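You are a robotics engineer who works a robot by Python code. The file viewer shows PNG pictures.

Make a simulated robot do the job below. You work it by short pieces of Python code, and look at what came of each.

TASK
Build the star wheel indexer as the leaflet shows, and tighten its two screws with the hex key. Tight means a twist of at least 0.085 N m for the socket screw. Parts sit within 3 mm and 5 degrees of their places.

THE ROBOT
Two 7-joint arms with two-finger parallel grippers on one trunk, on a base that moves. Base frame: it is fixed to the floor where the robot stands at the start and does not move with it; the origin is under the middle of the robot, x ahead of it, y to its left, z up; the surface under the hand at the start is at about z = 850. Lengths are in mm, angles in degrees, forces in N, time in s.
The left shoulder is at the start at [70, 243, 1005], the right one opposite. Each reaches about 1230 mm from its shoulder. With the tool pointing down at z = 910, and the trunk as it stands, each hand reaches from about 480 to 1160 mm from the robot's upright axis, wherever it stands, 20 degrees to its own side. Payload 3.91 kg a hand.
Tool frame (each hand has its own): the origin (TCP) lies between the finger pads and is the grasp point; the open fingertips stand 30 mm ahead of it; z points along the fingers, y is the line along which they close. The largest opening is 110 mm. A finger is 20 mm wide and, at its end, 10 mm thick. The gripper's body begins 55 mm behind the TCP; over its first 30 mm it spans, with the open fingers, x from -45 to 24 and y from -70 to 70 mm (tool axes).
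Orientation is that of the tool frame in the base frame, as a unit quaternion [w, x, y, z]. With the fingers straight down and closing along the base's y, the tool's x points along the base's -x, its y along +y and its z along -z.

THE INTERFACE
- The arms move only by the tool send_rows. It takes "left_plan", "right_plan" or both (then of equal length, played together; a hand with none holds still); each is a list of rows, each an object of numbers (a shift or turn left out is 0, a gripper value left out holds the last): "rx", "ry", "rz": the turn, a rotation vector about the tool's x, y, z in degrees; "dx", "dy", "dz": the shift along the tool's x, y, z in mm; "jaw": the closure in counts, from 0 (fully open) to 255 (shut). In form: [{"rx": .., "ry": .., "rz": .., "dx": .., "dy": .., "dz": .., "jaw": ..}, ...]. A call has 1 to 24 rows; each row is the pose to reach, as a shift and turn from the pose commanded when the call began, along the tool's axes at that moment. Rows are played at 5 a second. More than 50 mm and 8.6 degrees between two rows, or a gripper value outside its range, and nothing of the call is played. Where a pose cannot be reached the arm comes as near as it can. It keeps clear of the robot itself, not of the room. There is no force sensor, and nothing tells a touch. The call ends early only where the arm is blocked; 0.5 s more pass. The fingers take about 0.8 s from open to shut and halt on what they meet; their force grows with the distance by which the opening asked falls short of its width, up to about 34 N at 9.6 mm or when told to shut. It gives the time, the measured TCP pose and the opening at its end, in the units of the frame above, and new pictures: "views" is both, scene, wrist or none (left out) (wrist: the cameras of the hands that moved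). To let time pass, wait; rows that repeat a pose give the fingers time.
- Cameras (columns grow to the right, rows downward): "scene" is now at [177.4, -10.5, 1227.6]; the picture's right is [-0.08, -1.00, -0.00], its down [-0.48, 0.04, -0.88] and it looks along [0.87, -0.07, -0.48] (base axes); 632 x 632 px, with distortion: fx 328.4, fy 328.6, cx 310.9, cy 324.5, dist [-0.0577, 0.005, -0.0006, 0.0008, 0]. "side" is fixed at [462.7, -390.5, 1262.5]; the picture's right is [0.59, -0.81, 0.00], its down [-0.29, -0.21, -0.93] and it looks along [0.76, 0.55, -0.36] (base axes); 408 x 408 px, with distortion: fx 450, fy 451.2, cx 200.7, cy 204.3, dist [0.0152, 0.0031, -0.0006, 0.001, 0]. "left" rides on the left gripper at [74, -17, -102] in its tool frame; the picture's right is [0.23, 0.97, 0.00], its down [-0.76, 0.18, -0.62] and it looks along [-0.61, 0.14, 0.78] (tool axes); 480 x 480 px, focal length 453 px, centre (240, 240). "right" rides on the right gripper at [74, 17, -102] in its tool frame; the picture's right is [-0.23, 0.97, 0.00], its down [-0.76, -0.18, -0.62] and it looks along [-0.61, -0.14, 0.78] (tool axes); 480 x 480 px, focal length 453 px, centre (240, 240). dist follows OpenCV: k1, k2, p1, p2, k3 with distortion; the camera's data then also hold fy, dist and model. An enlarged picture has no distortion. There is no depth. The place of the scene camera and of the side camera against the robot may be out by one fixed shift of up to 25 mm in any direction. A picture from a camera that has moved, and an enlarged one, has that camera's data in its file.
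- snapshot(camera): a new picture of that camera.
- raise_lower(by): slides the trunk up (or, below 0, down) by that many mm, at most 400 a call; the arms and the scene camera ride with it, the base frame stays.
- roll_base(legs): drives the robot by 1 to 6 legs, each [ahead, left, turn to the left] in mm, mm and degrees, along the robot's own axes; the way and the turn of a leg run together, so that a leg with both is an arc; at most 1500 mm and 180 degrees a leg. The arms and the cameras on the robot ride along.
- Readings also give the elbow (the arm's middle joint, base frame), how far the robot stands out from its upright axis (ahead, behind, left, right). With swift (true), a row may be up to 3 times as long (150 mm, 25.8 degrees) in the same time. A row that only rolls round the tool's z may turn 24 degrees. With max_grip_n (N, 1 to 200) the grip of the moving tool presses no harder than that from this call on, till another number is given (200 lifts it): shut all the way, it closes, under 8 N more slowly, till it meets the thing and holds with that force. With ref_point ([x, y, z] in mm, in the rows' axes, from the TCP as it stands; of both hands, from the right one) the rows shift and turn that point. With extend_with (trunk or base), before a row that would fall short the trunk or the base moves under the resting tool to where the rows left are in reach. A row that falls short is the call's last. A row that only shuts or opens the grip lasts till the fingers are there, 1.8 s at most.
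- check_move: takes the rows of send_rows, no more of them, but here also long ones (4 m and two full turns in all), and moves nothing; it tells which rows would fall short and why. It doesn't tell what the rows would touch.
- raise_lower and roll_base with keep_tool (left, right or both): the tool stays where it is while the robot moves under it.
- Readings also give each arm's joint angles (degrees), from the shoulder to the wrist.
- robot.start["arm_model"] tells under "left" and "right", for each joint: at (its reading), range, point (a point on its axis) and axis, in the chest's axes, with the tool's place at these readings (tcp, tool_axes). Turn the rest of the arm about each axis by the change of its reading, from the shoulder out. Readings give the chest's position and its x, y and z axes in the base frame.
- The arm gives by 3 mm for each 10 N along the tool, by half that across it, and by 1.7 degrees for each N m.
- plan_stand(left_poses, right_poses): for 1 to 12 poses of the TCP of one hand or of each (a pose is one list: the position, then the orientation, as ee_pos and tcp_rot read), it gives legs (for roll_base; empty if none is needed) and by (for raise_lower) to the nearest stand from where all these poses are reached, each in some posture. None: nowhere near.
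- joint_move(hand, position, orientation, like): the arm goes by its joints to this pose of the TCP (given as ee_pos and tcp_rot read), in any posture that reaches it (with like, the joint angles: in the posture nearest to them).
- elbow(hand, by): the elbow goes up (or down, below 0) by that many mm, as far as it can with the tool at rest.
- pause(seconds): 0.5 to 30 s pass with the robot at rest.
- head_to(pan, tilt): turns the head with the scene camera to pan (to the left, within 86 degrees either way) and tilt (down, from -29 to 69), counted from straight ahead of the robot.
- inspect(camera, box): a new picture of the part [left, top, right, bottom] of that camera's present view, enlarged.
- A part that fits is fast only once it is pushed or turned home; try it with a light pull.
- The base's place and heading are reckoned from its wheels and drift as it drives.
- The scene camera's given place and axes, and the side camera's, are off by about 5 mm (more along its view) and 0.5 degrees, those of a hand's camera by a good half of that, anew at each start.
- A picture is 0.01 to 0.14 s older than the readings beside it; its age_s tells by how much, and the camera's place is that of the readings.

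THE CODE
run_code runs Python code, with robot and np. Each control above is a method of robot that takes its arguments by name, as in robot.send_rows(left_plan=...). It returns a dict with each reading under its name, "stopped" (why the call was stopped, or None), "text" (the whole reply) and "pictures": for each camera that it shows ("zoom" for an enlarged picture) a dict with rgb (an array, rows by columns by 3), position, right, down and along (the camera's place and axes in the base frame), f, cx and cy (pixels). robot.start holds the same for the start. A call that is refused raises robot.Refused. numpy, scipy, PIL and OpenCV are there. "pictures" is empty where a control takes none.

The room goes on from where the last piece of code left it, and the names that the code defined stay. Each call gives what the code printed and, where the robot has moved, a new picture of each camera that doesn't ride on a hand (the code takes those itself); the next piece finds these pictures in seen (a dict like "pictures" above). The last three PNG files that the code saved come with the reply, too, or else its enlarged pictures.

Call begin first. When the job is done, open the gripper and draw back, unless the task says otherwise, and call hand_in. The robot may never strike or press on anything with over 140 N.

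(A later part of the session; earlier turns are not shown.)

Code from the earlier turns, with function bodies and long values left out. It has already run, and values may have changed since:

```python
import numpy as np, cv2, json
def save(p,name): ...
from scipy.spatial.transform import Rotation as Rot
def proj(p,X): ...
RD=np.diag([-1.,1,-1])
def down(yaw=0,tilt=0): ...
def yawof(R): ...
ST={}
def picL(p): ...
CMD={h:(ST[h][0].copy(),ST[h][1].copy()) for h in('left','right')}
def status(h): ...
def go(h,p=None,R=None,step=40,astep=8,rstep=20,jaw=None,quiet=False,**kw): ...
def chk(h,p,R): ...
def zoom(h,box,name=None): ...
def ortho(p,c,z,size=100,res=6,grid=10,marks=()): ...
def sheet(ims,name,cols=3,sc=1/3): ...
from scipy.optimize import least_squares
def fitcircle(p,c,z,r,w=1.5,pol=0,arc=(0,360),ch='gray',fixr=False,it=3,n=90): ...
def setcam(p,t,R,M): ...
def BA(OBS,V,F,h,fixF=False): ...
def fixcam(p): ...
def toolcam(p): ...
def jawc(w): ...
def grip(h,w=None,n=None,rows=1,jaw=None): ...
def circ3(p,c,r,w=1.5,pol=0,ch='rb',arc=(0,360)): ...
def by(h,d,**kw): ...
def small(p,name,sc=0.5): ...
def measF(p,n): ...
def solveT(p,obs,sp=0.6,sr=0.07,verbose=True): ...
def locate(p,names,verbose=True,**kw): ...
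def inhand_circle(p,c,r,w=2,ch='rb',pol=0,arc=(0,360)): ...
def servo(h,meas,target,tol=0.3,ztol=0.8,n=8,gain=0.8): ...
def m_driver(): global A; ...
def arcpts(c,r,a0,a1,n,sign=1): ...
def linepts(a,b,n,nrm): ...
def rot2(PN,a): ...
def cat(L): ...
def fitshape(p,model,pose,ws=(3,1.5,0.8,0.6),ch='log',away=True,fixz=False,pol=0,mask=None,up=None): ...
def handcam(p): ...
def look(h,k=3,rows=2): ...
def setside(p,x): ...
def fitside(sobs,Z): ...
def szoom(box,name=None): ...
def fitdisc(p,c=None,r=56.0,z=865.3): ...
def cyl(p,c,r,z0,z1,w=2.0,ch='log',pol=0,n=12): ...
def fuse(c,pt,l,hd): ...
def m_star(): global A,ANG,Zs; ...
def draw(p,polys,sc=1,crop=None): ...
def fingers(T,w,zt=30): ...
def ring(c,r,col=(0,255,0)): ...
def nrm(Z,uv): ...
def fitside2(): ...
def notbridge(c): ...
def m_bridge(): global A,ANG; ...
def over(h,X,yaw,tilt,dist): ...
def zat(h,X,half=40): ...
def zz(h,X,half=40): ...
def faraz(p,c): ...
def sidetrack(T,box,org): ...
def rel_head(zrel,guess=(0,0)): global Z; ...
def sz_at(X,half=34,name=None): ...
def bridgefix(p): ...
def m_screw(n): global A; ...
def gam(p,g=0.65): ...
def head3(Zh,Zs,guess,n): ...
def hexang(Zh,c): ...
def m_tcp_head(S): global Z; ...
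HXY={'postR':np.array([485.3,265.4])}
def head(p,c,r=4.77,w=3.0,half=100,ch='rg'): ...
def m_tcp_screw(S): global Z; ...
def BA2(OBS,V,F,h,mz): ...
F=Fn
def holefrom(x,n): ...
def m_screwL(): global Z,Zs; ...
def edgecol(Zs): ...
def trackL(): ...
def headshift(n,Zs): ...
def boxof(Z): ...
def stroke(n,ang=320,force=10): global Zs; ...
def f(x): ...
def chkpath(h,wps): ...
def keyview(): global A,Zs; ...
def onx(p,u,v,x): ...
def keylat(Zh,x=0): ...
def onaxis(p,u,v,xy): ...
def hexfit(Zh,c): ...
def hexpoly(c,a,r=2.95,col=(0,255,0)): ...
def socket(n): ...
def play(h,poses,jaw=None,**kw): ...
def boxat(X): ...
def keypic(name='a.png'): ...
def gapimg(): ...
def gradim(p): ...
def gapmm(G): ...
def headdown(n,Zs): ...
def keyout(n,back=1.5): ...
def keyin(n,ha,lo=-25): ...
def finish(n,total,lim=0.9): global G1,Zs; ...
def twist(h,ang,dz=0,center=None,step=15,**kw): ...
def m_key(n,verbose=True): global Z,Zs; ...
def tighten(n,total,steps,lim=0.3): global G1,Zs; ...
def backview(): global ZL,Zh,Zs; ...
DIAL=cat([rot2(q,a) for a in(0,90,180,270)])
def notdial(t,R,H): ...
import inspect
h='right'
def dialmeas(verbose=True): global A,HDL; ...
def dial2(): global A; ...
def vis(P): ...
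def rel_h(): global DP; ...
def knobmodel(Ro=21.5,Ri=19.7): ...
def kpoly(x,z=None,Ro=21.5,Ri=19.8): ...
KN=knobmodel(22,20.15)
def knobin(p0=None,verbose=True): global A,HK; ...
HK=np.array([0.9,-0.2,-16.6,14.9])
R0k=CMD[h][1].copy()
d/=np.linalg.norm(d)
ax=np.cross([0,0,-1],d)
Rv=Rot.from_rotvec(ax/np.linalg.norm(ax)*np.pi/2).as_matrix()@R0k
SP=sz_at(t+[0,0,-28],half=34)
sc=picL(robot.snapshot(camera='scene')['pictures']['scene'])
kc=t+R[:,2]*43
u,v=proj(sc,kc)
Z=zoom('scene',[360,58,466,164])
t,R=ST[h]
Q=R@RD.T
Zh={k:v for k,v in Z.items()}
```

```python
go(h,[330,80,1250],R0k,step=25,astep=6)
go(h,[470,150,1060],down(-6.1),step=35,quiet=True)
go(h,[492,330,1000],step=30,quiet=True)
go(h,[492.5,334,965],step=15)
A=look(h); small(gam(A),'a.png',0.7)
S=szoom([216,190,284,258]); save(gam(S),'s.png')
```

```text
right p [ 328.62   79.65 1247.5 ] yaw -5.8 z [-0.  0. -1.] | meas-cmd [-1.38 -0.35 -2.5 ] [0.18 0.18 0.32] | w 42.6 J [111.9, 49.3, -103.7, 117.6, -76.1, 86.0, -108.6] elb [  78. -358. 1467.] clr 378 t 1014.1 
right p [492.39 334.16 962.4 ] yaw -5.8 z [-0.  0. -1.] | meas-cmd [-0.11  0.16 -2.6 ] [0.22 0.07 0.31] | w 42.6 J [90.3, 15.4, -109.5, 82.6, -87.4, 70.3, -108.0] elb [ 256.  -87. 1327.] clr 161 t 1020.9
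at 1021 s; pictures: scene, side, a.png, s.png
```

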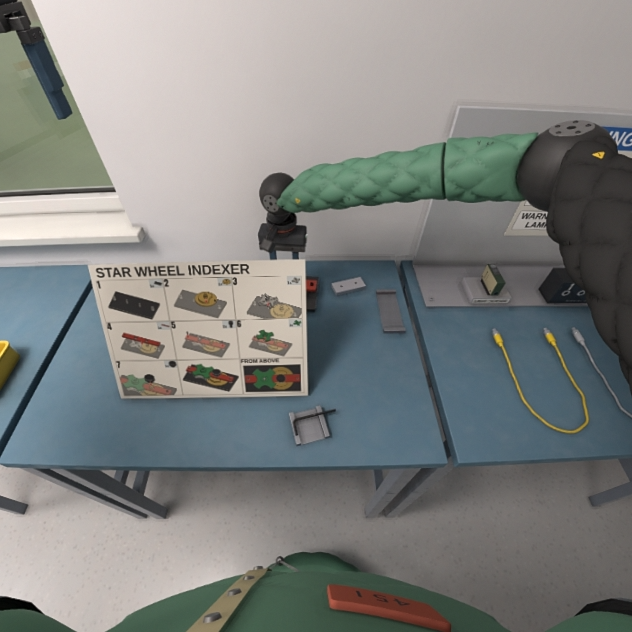

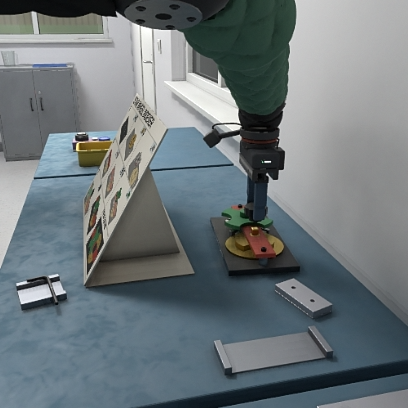

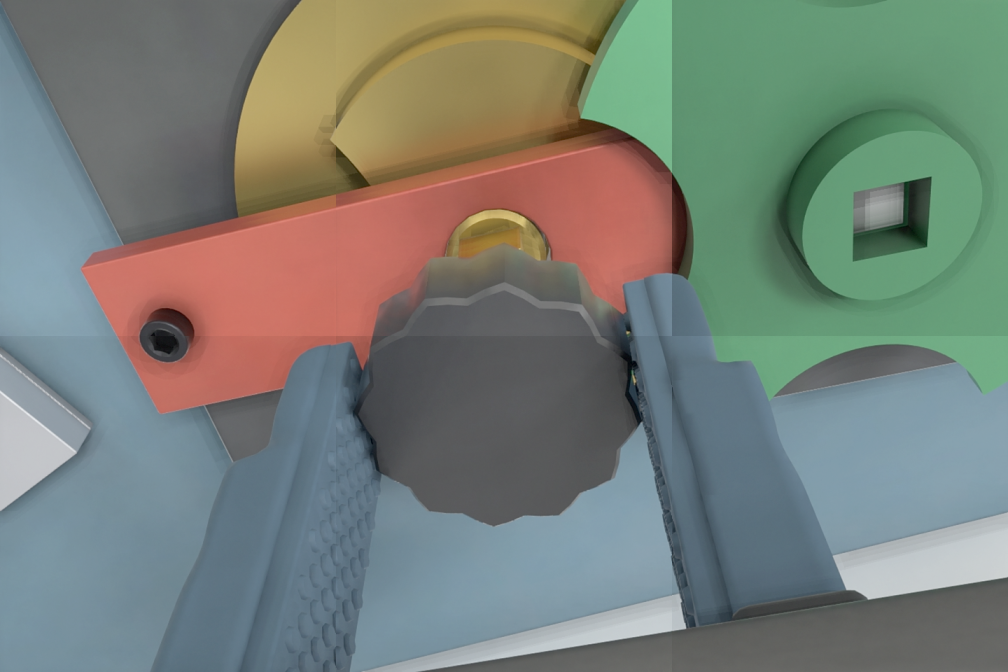

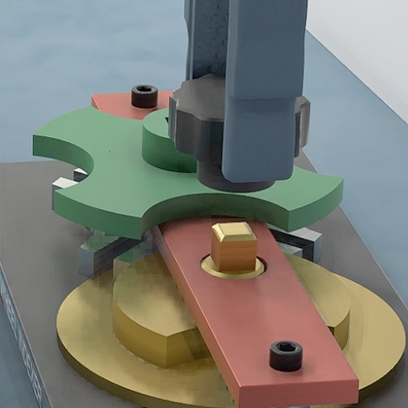

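```python
def knobfit(A,fixz=True):
    q=handcam(A)
    return fitshape(q,KN,HK,ws=(1.5,0.8,0.6),ch='rb',pol=-1,mask=lambda P:np.abs(P[:,1])<18.5,fixz=fixz)
ZH=907.2
def knobmeas(verbose=True):
    global A
    A=look(h); t,R=A['T']; x,e=knobfit(A); yw=yawof(R); c=t+R@RD.T@x[:3]
    hr,er=head(A,np.r_[HXY['postR'],894.1])
    a0=faraz(A,F['pinL'])
    hb,rr,eb=fitcircle(A,F['pinL'],ZH,15,2.5,-1,(a0-85,a0+85),'gray',fixr=True)
    o=A['position']
    def f(d):
        oo=o-d
        return np.r_[(oo+(hr-o)*(894.1-oo[2])/(894.1-o[2]))[:2]-HXY['postR'],(oo+(hb-o)*(ZH-oo[2])/(ZH-o[2]))[:2]-F['pinL'][:2]]
    s=least_squares(f,np.zeros(3)); d=s.x
    if verbose: print('inhand',x,e,'T',t,'yaw %.2f'%yw,'d',d,'res',s.fun,er,eb)
    return np.r_[c[:2]-d[:2],t[2]-d[2]]
print(knobmeas(),F['pinR'])
go(h,[492.3,334,952],step=6)
c=servo(h,knobmeas,np.r_[F['pinR'][:2],949],tol=0.35,ztol=1.5,n=5)
def sidechk(name='s.png'):
    S=szoom([232,196,276,240]); S['rgb']=gam(S,0.55); pr=F['pinR']; t=ST[h][0]
    save(draw(S,[ring([pr[0],pr[1],888.6],10,(0,255,255)),ring([pr[0],pr[1],t[2]-43.8],12.5),(np.array([[pr[0],pr[1],885],[pr[0],pr[1],940]]),(255,0,255))],sc=2),name)
sidechk()
save(draw(A,[ring(np.r_[F['pinL'][:2],ZH],15,(255,0,255)),ring(np.r_[HXY['postR'],894.1],4.77)],sc=0.7),'a.png')
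```

```text
inhand [  1.01  -0.26 -16.6   15.33] (0.091, 39, 46) T [492.42 333.78 962.25] yaw -5.81 d [ 0.69 -0.08  1.29] res [-0.31  0.05  0.31 -0.05] 0.057 0.052
[492.7  333.55 960.97] [492.19 333.87 883.78]
right p [491.02 334.81 950.5 ] yaw -5.8 z [-0.  0. -1.] | meas-cmd [-1.28  0.81 -1.5 ] [0.22 0.07 0.31] | w 42.6 J [89.6, 15.2, -109.8, 82.2, -87.9, 69.7, -107.9] elb [ 257.  -86. 1317.] clr 155 t 1023.5 
inhand [  0.94  -0.16 -16.6   15.31] (0.079, 35, 45) T [491.23 334.75 950.43] yaw -5.82 d [0.38 0.58 1.42] res [-0.39  0.06  0.39 -0.06] 0.062 0.043
0 at [491.74 333.96 949.01] err [ 0.45 -0.09 -0.01] cmd [492.3 334.  952. ]
inhand [  0.92  -0.16 -16.6   15.34] (0.1, 33, 45) T [491.24 334.82 950.43] yaw -5.82 d [0.37 0.64 1.46] res [-0.4   0.06  0.4  -0.06] 0.051 0.045
1 at [491.74 333.98 948.97] err [ 0.45 -0.11  0.03] cmd [492.66 333.93 952.  ]
inhand [  0.93  -0.19 -16.6   15.45] (0.076, 37, 45) T [491.24 334.82 950.43] yaw -5.82 d [0.38 0.63 1.42] res [-0.39  0.06  0.39 -0.06] 0.064 0.038
2 at [491.74 333.96 949.01] err [ 0.45 -0.09 -0.01] cmd [493.02 333.84 952.  ]
inhand [  0.94  -0.14 -16.6   15.  ] (0.077, 39, 46) T [492.28 334.45 951.14] yaw -5.87 d [0.37 0.22 1.96] res [-0.47  0.08  0.47 -0.08] 0.057 0.042
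3 at [492.81 334.05 949.18] err [-0.62 -0.18 -0.18] cmd [493.38 333.78 952.  ]
inhand [  0.96  -0.18 -16.6   15.32] (0.086, 34, 45) T [491.55 334.54 951.24] yaw -5.79 d [0.54 0.42 1.72] res [-0.4   0.06  0.4  -0.06] 0.048 0.038
4 at [491.94 333.9  949.52] err [ 0.25 -0.03 -0.52] cmd [492.88 333.63 952.  ]
at 1028 s; pictures: scene, side, s.png, a.png
```

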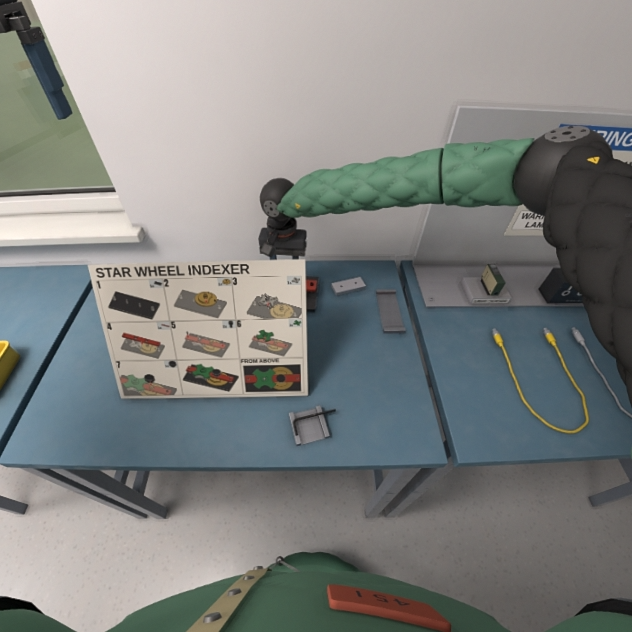

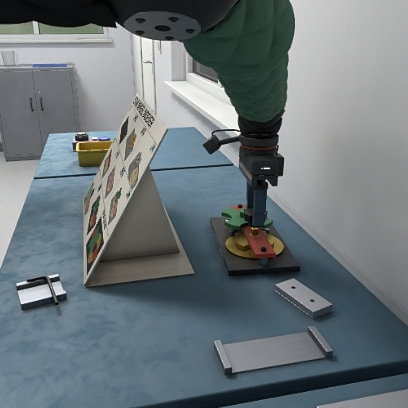

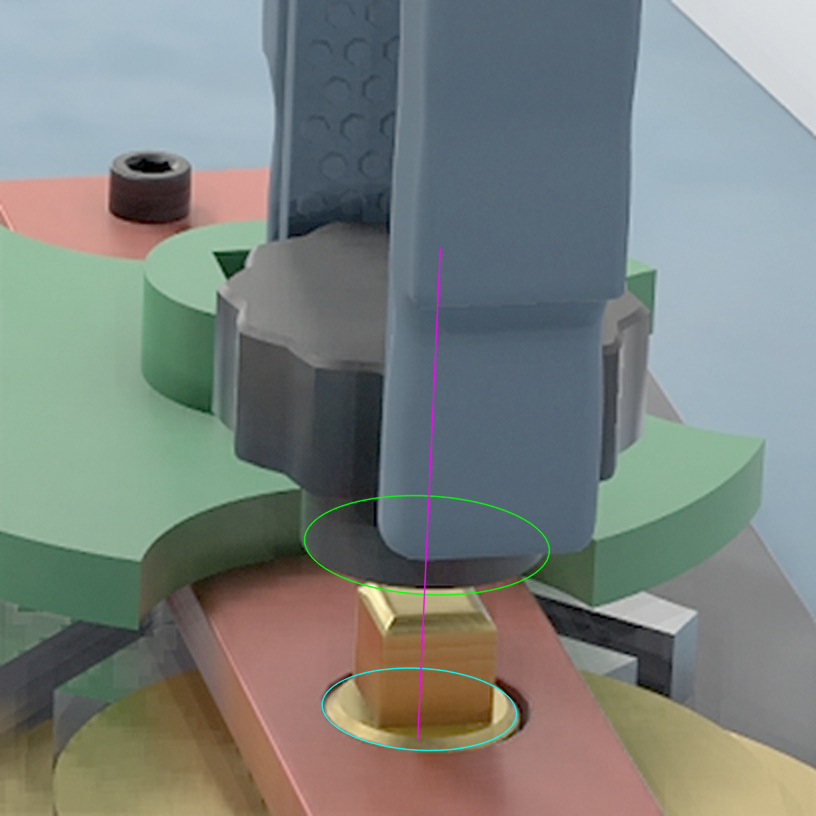

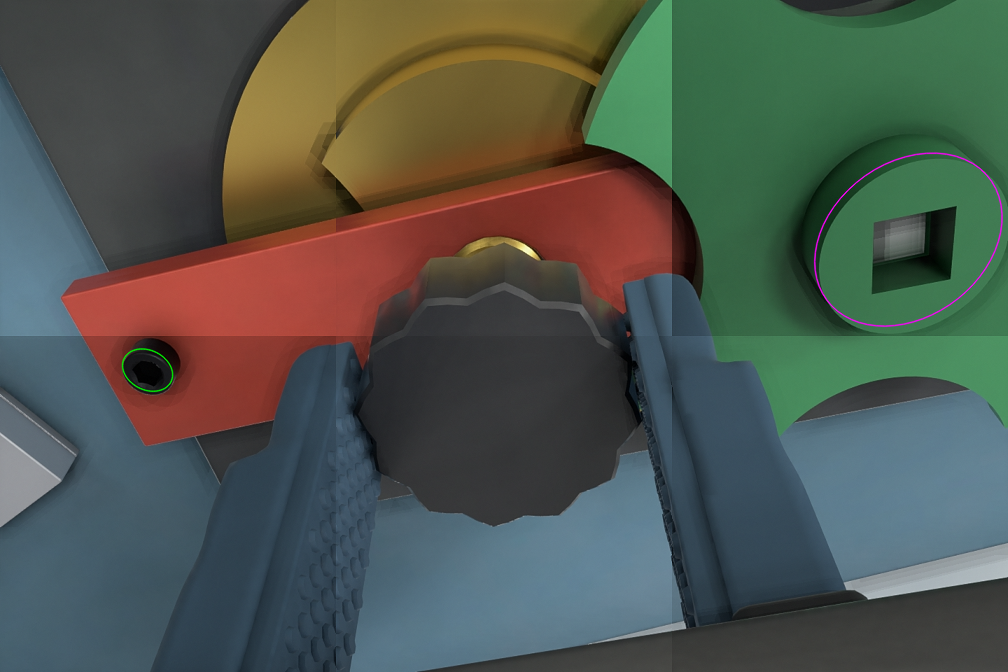

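```python
ims=[]
for z in [947.5,945,942.5,940]:
    go(h,[493.2,333.6,z],step=3,quiet=True); c=knobmeas(); print('cmd',CMD[h][0],'at',c,'lag %.2f'%(A['T'][0][2]-z), 'w',ST['r']['right_width'])
    ims.append(gam(szoom([232,202,276,246]),0.55))
    if A['T'][0][2]-z>1.0: break
sheet(ims,'s.png',2,1.3)
```

```text
inhand [  0.95  -0.17 -16.6   15.49] (0.079, 30, 43) T [491.74 333.65 947.51] yaw -5.85 d [0.55 0.47 1.86] res [-0.49  0.08  0.49 -0.08] 0.055 0.034
cmd [493.2 333.6 947.5] at [492.11 332.97 945.65] lag 0.01 w 42.6
inhand [  0.94  -0.16 -16.6   15.59] (0.073, 32, 43) T [492.39 333.28 945.53] yaw -5.78 d [0.9  0.05 1.81] res [-0.39  0.06  0.39 -0.06] 0.069 0.033
cmd [493.2 333.6 945. ] at [492.38 333.02 943.72] lag 0.53 w 42.6
inhand [  0.94  -0.07 -16.6   15.42] (0.087, 33, 42) T [493.11 333.74 941.94] yaw -5.83 d [ 1.2  -0.23  1.69] res [-0.45  0.07  0.45 -0.07] 0.057 0.033
cmd [493.2 333.6 942.5] at [492.81 333.83 940.25] lag -0.56 w 42.6
inhand [  1.03   0.12 -16.6   13.84] (0.123, 27, 39) T [492.59 333.35 940.09] yaw -5.88 d [ 1.24 -0.64  2.39] res [-0.53  0.09  0.53 -0.09] 0.053 0.034
cmd [493.2 333.6 940. ] at [492.39 334.03 937.7 ] lag 0.09 w 42.6
at 1032 s; pictures: scene, side, s.png
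```

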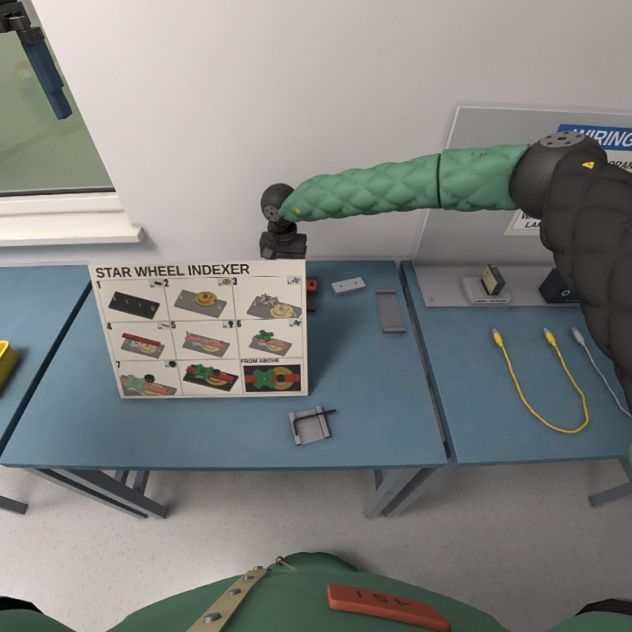

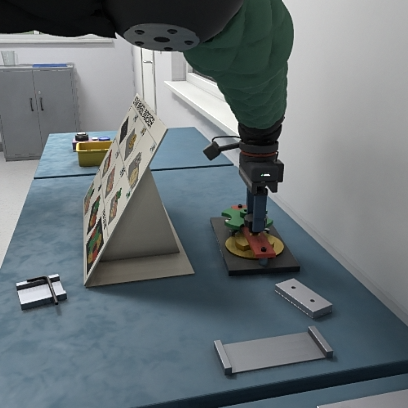

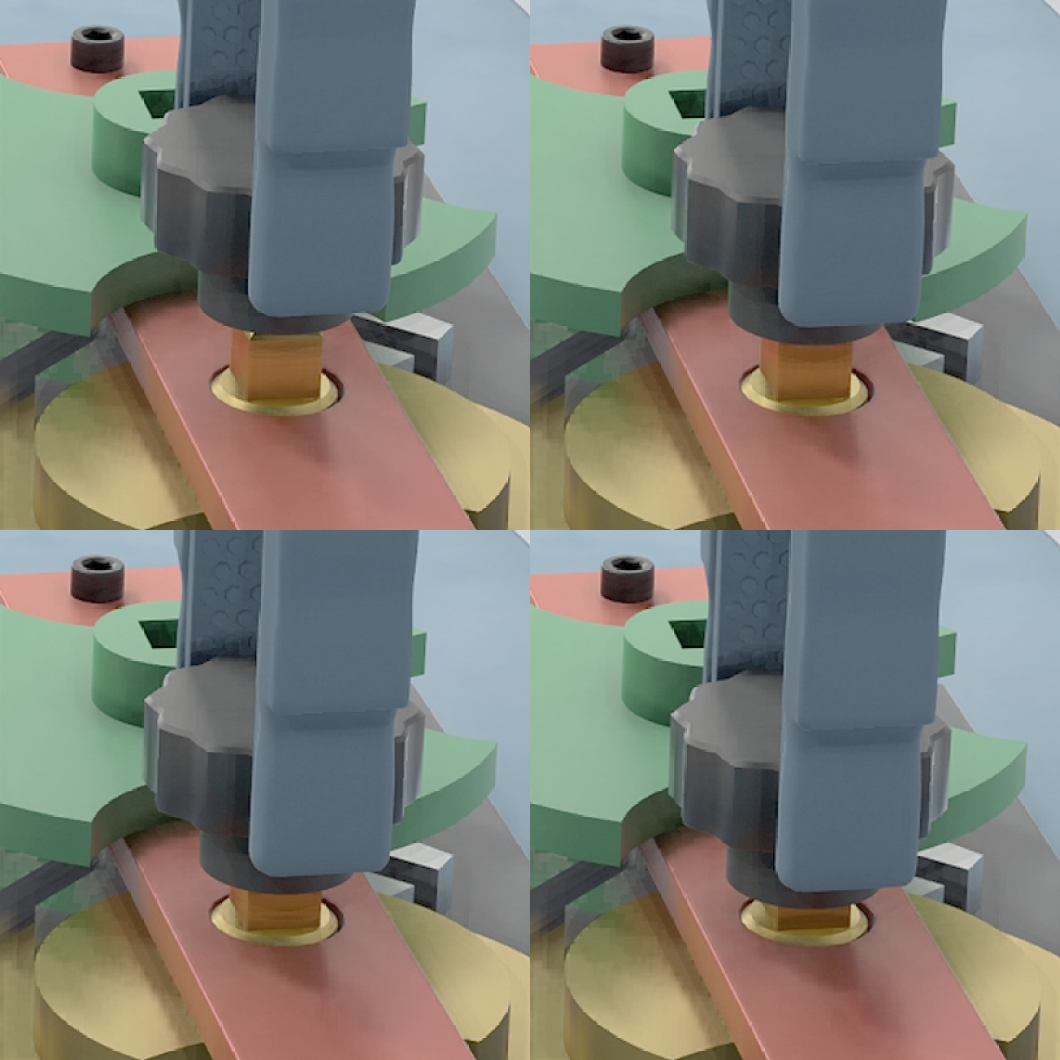

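```python
ims=[]
for z in [937.5,935,933,931,929]:
    go(h,[492.8,333.8,z],step=3,quiet=True); c=knobmeas(); print('cmd',CMD[h][0],'at',c,'lag %.2f'%(A['T'][0][2]-z), 'w',ST['r']['right_width'])
    ims.append(gam(szoom([232,206,276,250]),0.55))
    if A['T'][0][2]-z>4.0: break
sheet(ims,'s.png',3,1.0)
small(gam(A),'a.png',0.7)
```

```text
inhand [  0.89  -0.06 -16.6   15.27] (0.119, 26, 37) T [491.68 334.19 937.25] yaw -5.89 d [0.6  0.35 1.49] res [-0.59  0.1   0.59 -0.1 ] 0.04 0.022
cmd [492.8 333.8 937.5] at [491.99 333.76 935.76] lag -0.25 w 42.6
inhand [  0.82  -0.02 -16.6   15.02] (0.136, 23, 40) T [492.66 333.99 934.99] yaw -5.93 d [1.41 0.2  2.02] res [-0.68  0.11  0.68 -0.11] 0.047 0.03
cmd [492.8 333.8 935. ] at [492.05 333.76 932.98] lag -0.01 w 42.6
inhand [  0.92   0.01 -16.6   14.91] (0.15, 22, 37) T [491.99 333.92 933.19] yaw -5.89 d [0.4  0.06 1.8 ] res [-0.59  0.1   0.59 -0.1 ] 0.054 0.026
cmd [492.8 333.8 933. ] at [492.51 333.81 931.39] lag 0.19 w 42.6
inhand [  0.87  -0.06 -16.6   15.2 ] (0.101, 25, 35) T [491.73 333.94 933.2 ] yaw -5.89 d [0.43 0.09 1.8 ] res [-0.59  0.1   0.59 -0.1 ] 0.056 0.027
cmd [492.8 333.8 931. ] at [492.18 333.75 931.39] lag 2.20 w 42.6
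inhand [  1.12   0.27 -16.6   13.72] (0.138, 22, 35) T [491.79 334.03 933.11] yaw -5.88 d [0.34 0.17 1.7 ] res [-0.64  0.11  0.64 -0.11] 0.045 0.027
cmd [492.8 333.8 929. ] at [492.56 334.06 931.41] lag 4.11 w 42.6
at 1037 s; pictures: scene, side, s.png, a.png
```

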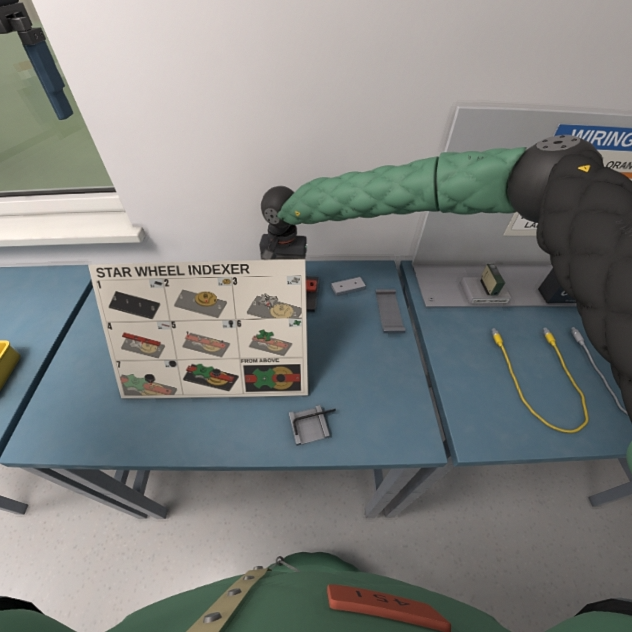

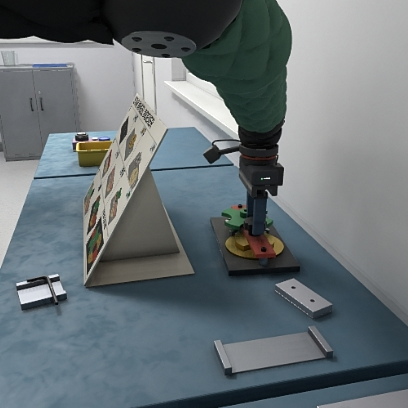

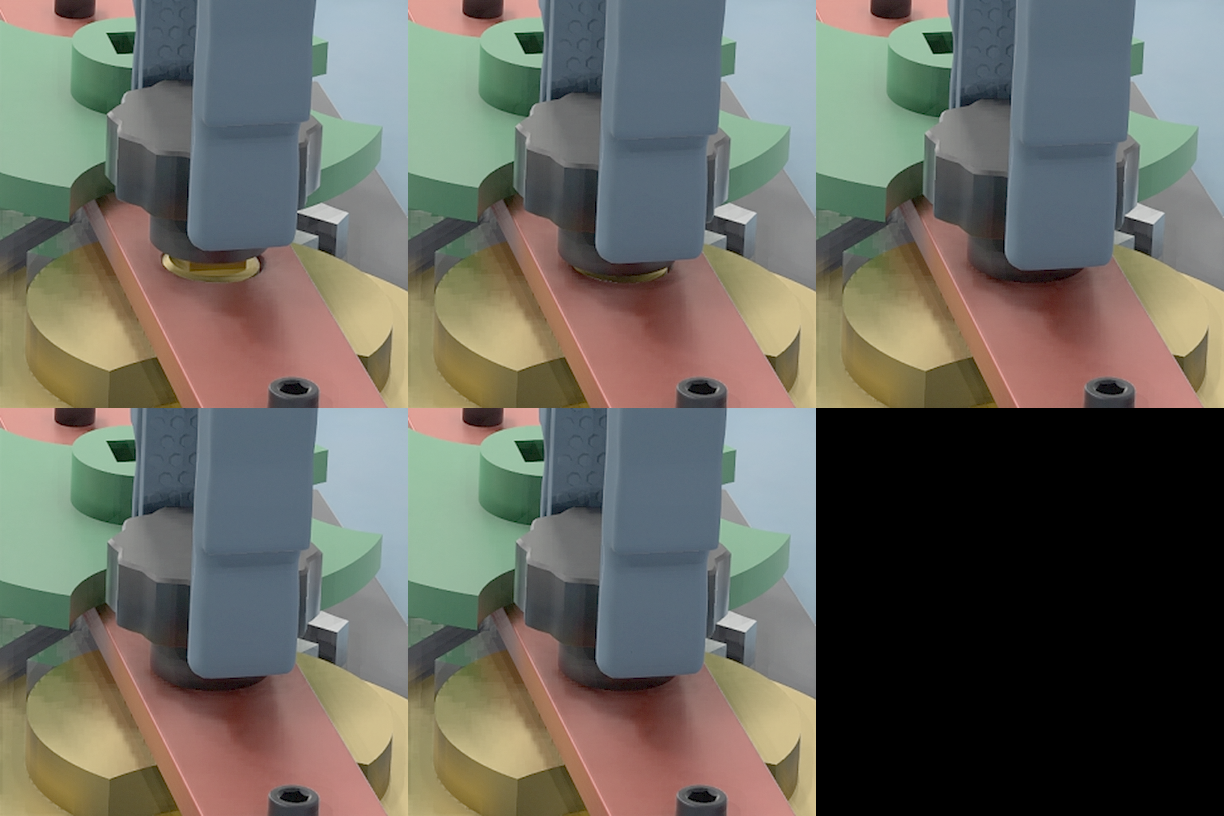

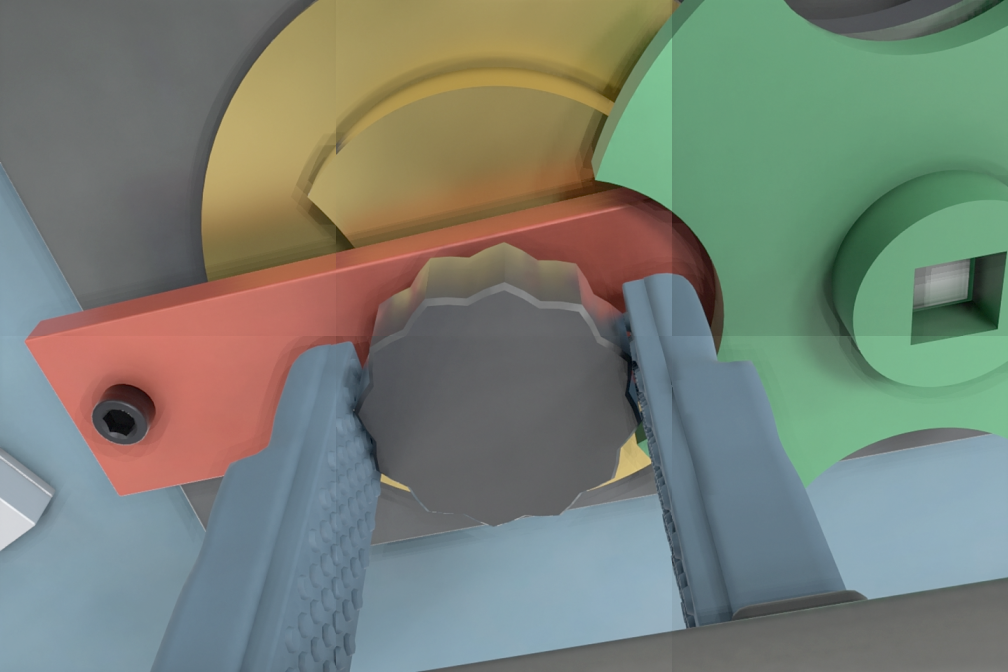

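```python
go(h,[492.5,333.9,932.5],step=2,quiet=True)
grip(h,54,rows=2)
by(h,[0,0,30],step=10,quiet=True)
grip(h,90)
go(h,[545,365,1060],down(-6),step=25)
A=look(h); small(gam(A),'a.png',0.7)
save(gam(ortho(A,[496,369],895,(160,280),4)),'o.png')
S=szoom([208,190,300,282]); save(cv2.resize(gam(S),None,fx=2,fy=2,interpolation=cv2.INTER_CUBIC),'s.png')
```

```text
right width 53.5 
right width 90.6 
right p [ 542.88  365.07 1056.2 ] yaw -6.0 z [-0.01 -0.   -1.  ] | meas-cmd [-2.12  0.07 -3.8 ] [-0.1   0.33 -0.04] | w 90.6 J [94.6, 11.1, -106.2, 74.0, -81.5, 76.3, -113.4] elb [ 260.  -45. 1366.] clr 229 t 1041.3
at 1042 s; pictures: scene, side, a.png, o.png, s.png
```

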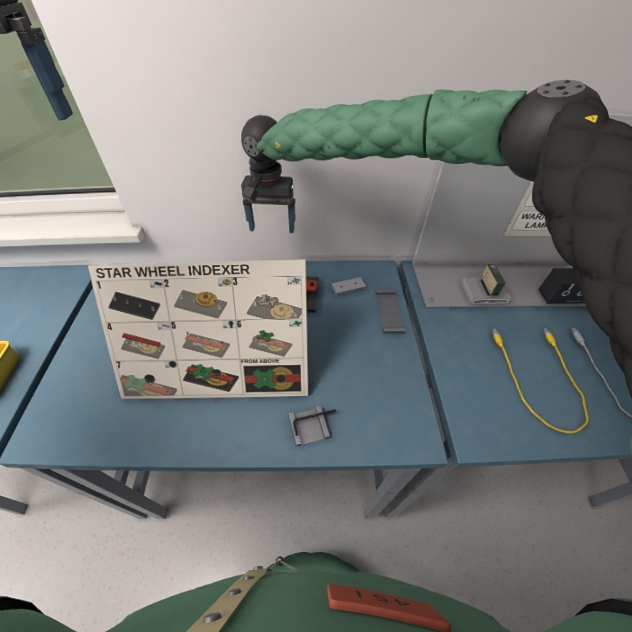

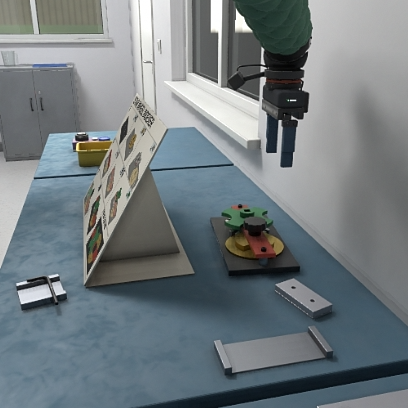

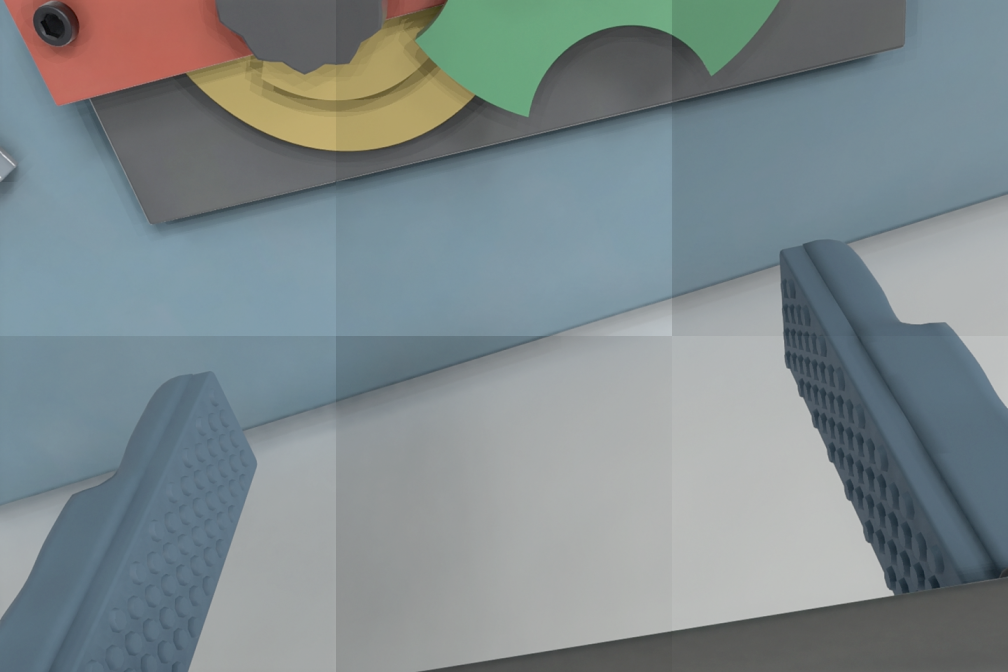

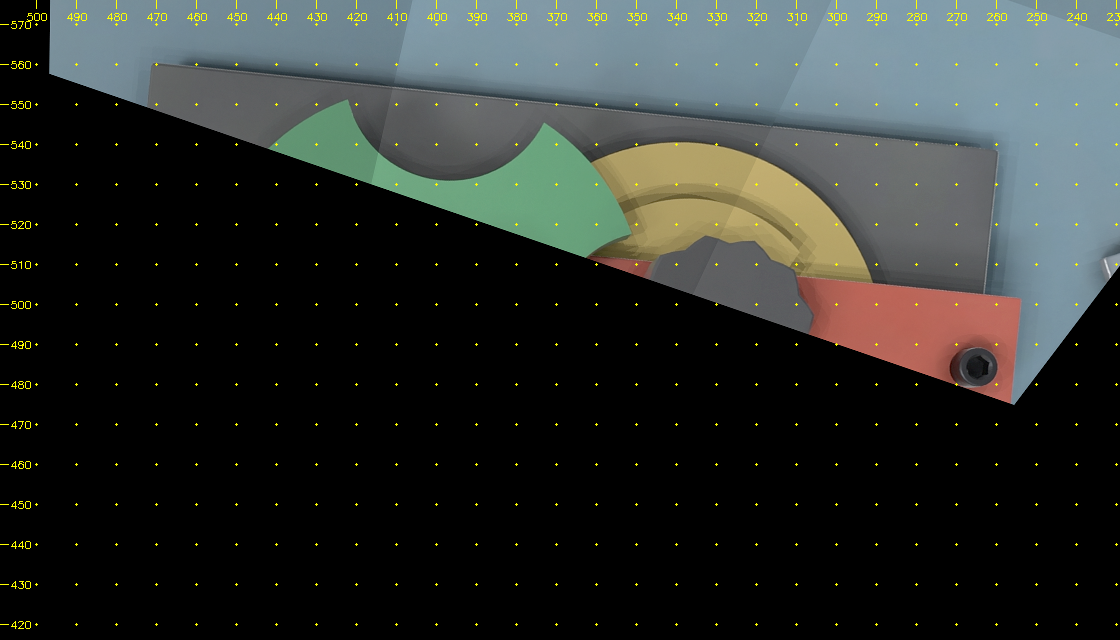

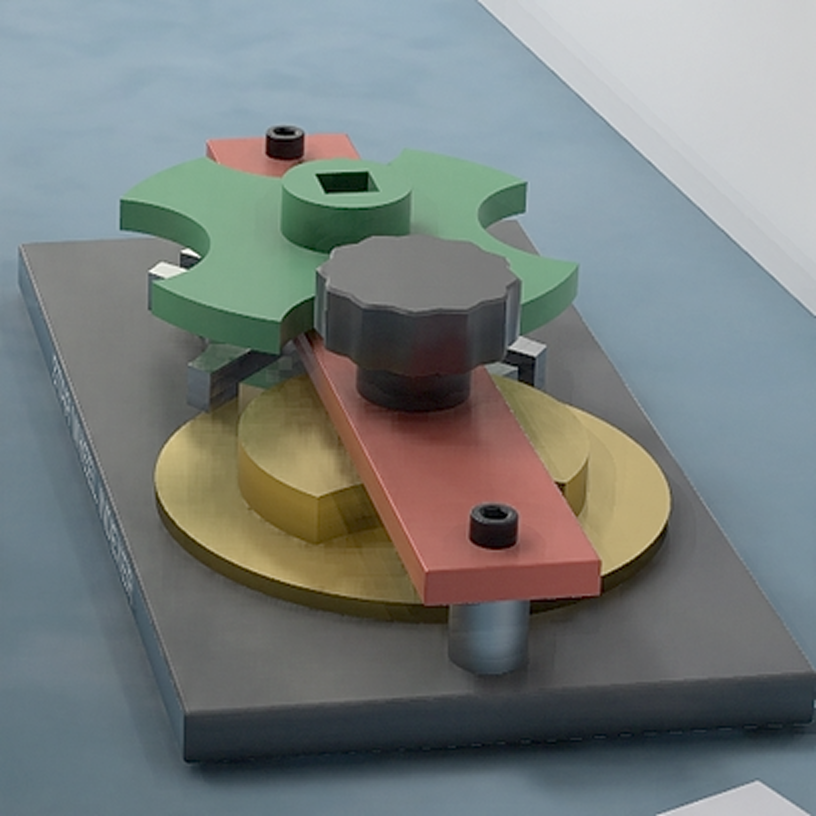

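```python
go(h,[478,362,1040],down(-6),step=25)
A=look(h); small(gam(A),'a.png',0.7)
x,e=fitshape(A,DIAL,np.r_[F['pinL'][:2],897,-5.9],ws=(2,1.2,0.8,0.6),ch='g',pol=-1,fixz=True); print('dial',x,e)
k,e=fitshape(A,KN,np.r_[F['pinR'][:2],916,9.1],ws=(2.5,1.5,0.8,0.6),ch='log',pol=1); print('knob',k,e)
print('heads',head(A,np.r_[HXY['postL'],894.1]),head(A,np.r_[HXY['postR'],894.1]))
print('driver disc',fitcircle(A,F['pinR'],866,55,5,0,(-170,-110),'rb'))
o=gam(ortho(A,[496,369],878,(160,280),4))
save(o,'o.png')
z=robot.inspect(camera='scene',box=[240,358,306,398])['pictures']['zoom']['rgb']; save(cv2.resize(z,None,fx=1.7,fy=1.7,interpolation=cv2.INTER_CUBIC),'l.png')
```

```text
right p [ 477.13  361.52 1039.1 ] yaw -6.0 z [-0. -0. -1.] | meas-cmd [-0.87 -0.48 -0.9 ] [-0.07  0.22 -0.04] | w 90.6 J [94.7, 14.6, -107.2, 85.5, -84.3, 74.1, -105.2] elb [ 256.  -78. 1365.] clr 189 t 1042.9 
dial [499.86 403.31 897.    -6.67] (0.146, 58, 90)
knob [491.86 334.28 917.66   8.9 ] (0.038, 62, 64)
heads (array([506.69, 473.28, 894.1 ]), 0.046) (array([485.25, 263.93, 894.1 ]), 0.048)
driver disc (array([492.58, 333.06, 866.  ]), 56.25, 0.015)
at 1043 s; pictures: scene, side, a.png, o.png, l.png
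```

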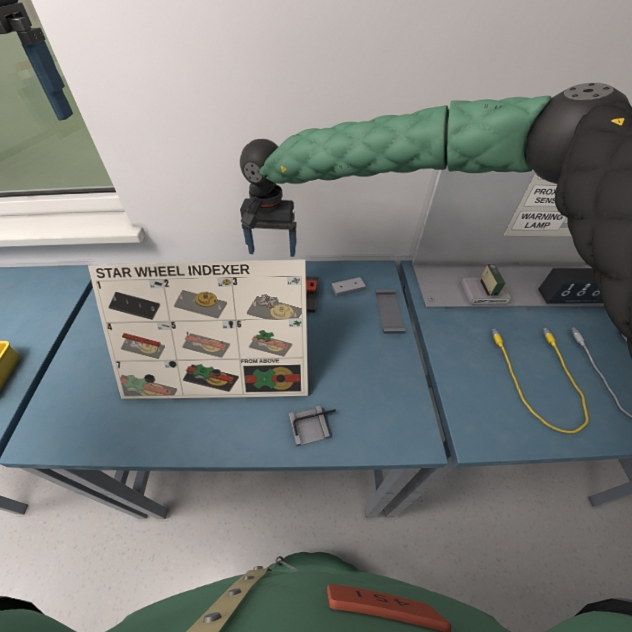

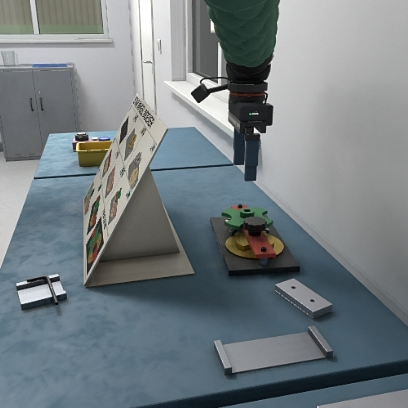

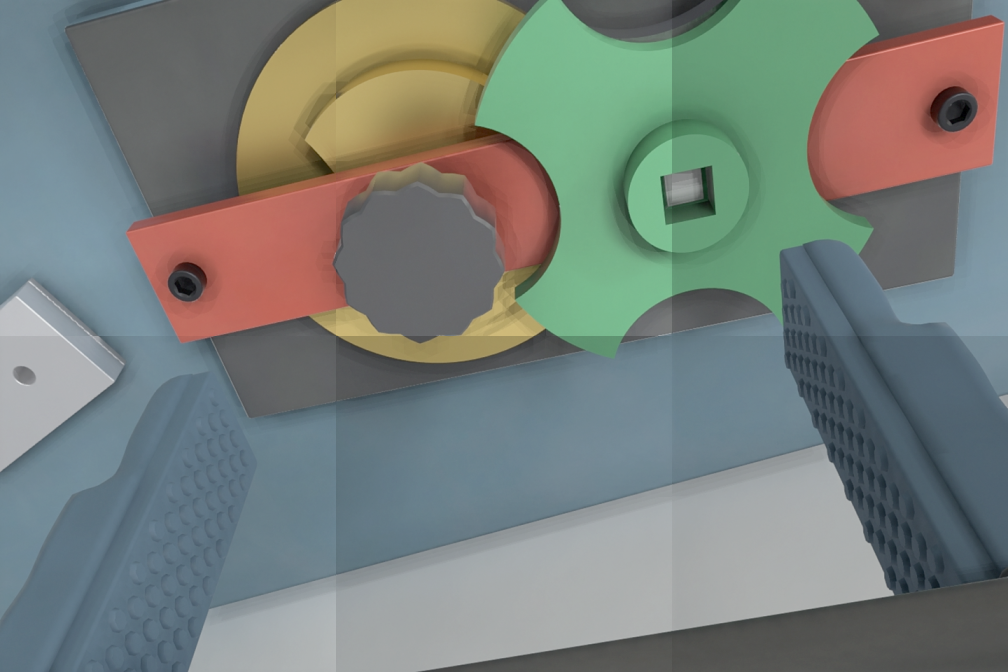

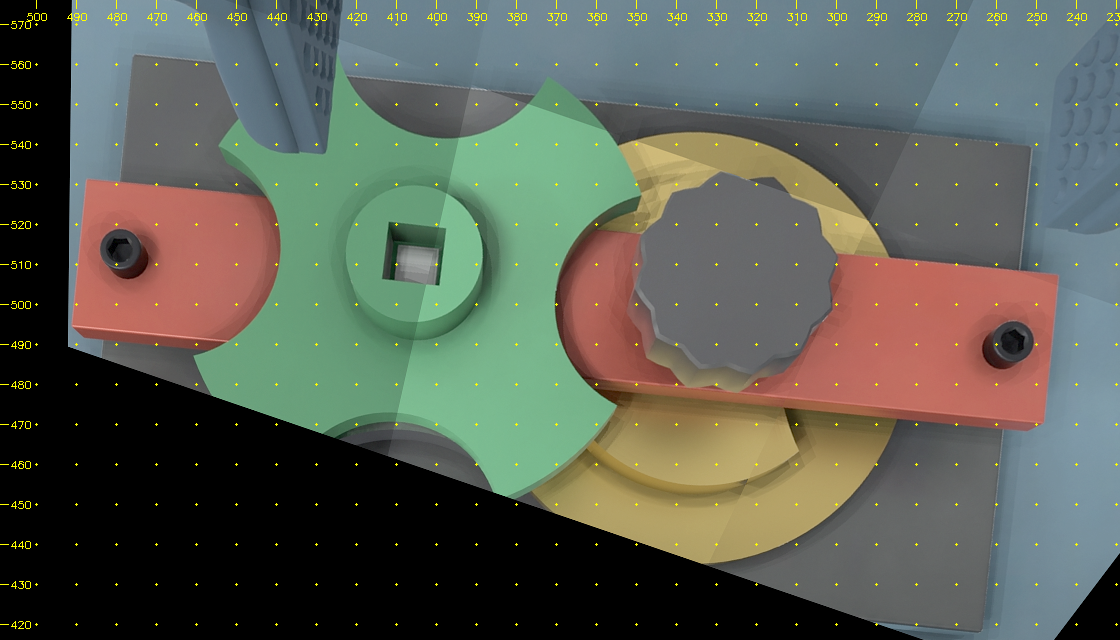

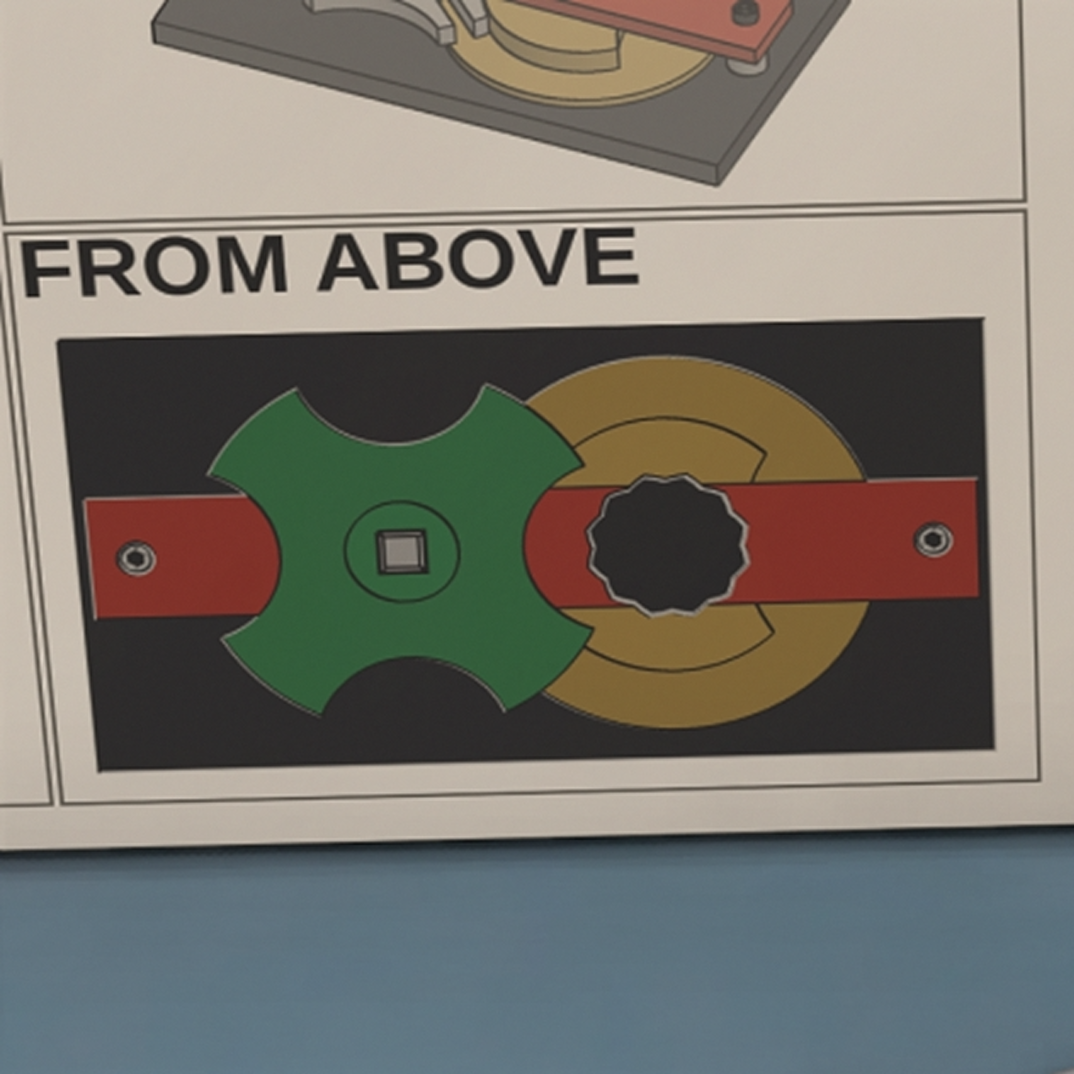

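```python
grip(h,jaw=0,rows=2)
go(h,[470,250,1130],step=30,quiet=True)
go(h,[430,120,1250],step=35,quiet=True)
go(h,[300,20,1330],step=35)
status('left')
s0=robot.start['pictures']['side']['rgb']; s1=robot.snapshot(camera='side')['pictures']['side']['rgb']
sheet([s0,s1],'cmp.png',2,1.6)
a=robot.inspect(camera='side',box=[8,258,76,326])['pictures']['zoom']['rgb']; b=robot.inspect(camera='side',box=[204,180,308,284])['pictures']['zoom']['rgb']
sheet([gam(a),gam(b)],'k.png',2,1.5)
```

```text
right width 109.9 
right p [ 301.56   19.39 1329.6 ] yaw -6.0 z [-0. -0. -1.] | meas-cmd [ 1.56 -0.61 -0.4 ] [-0.07  0.22 -0.04] | w 109.9 J [117.7, 55.8, -100.7, 118.6, -70.8, 93.4, -112.8] elb [  21. -403. 1479.] clr 479 t 1050.6 
left p [ 258.71  620.63 1418.1 ] yaw 0.0 z [-0.  0. -1.] | meas-cmd [-1.29  0.63 -1.9 ] [0.07 0.15 0.03] | w 109.8 J [143.6, 63.6, -120.0, 118.4, 118.0, -96.7, 50.8] elb [ -90.  983. 1537.] clr 487 t 1050.6
at 1051 s; pictures: scene, side, cmp.png, k.png
```

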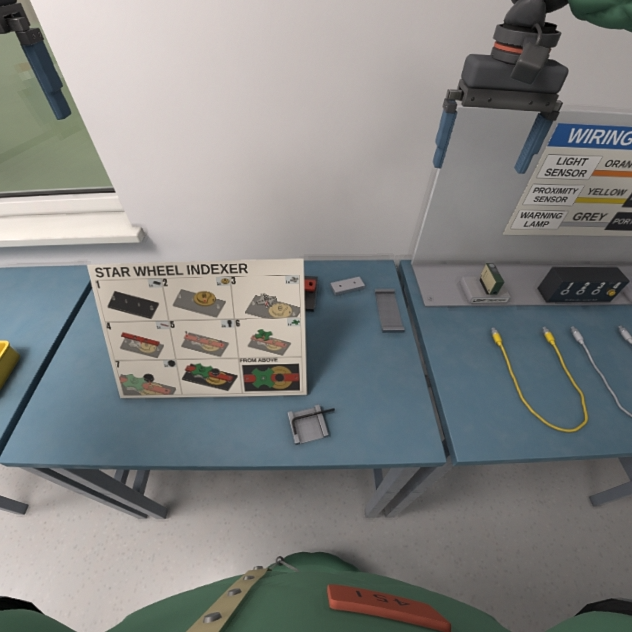

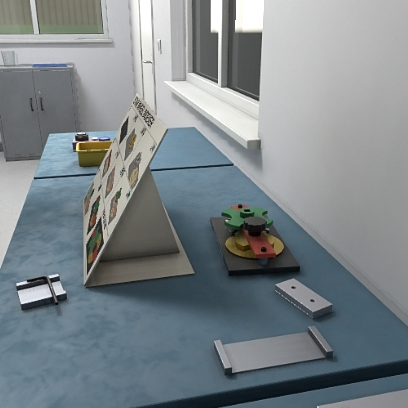

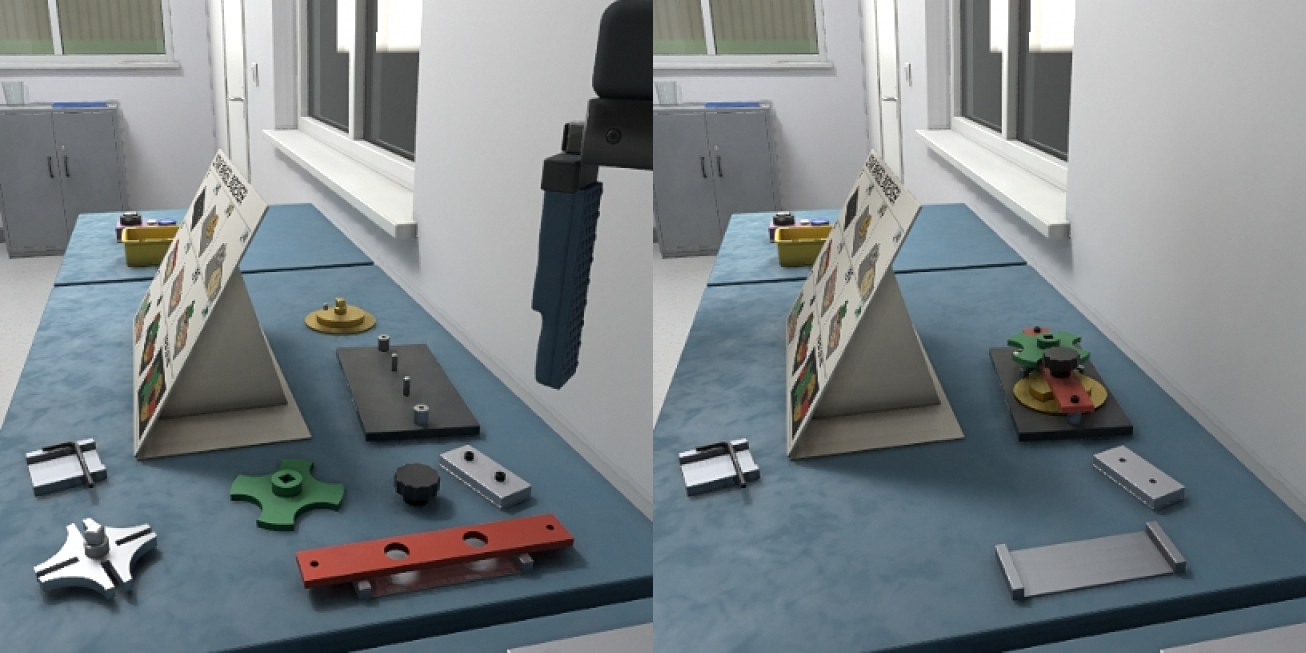

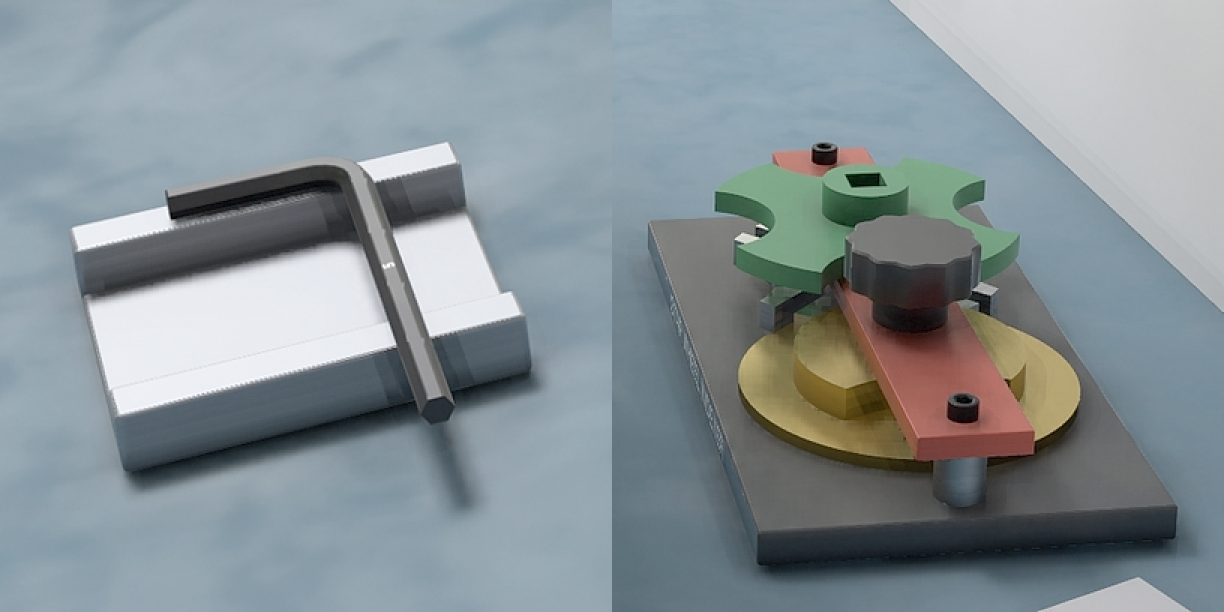

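Request:
hand_in()

```text
Handed in.
```

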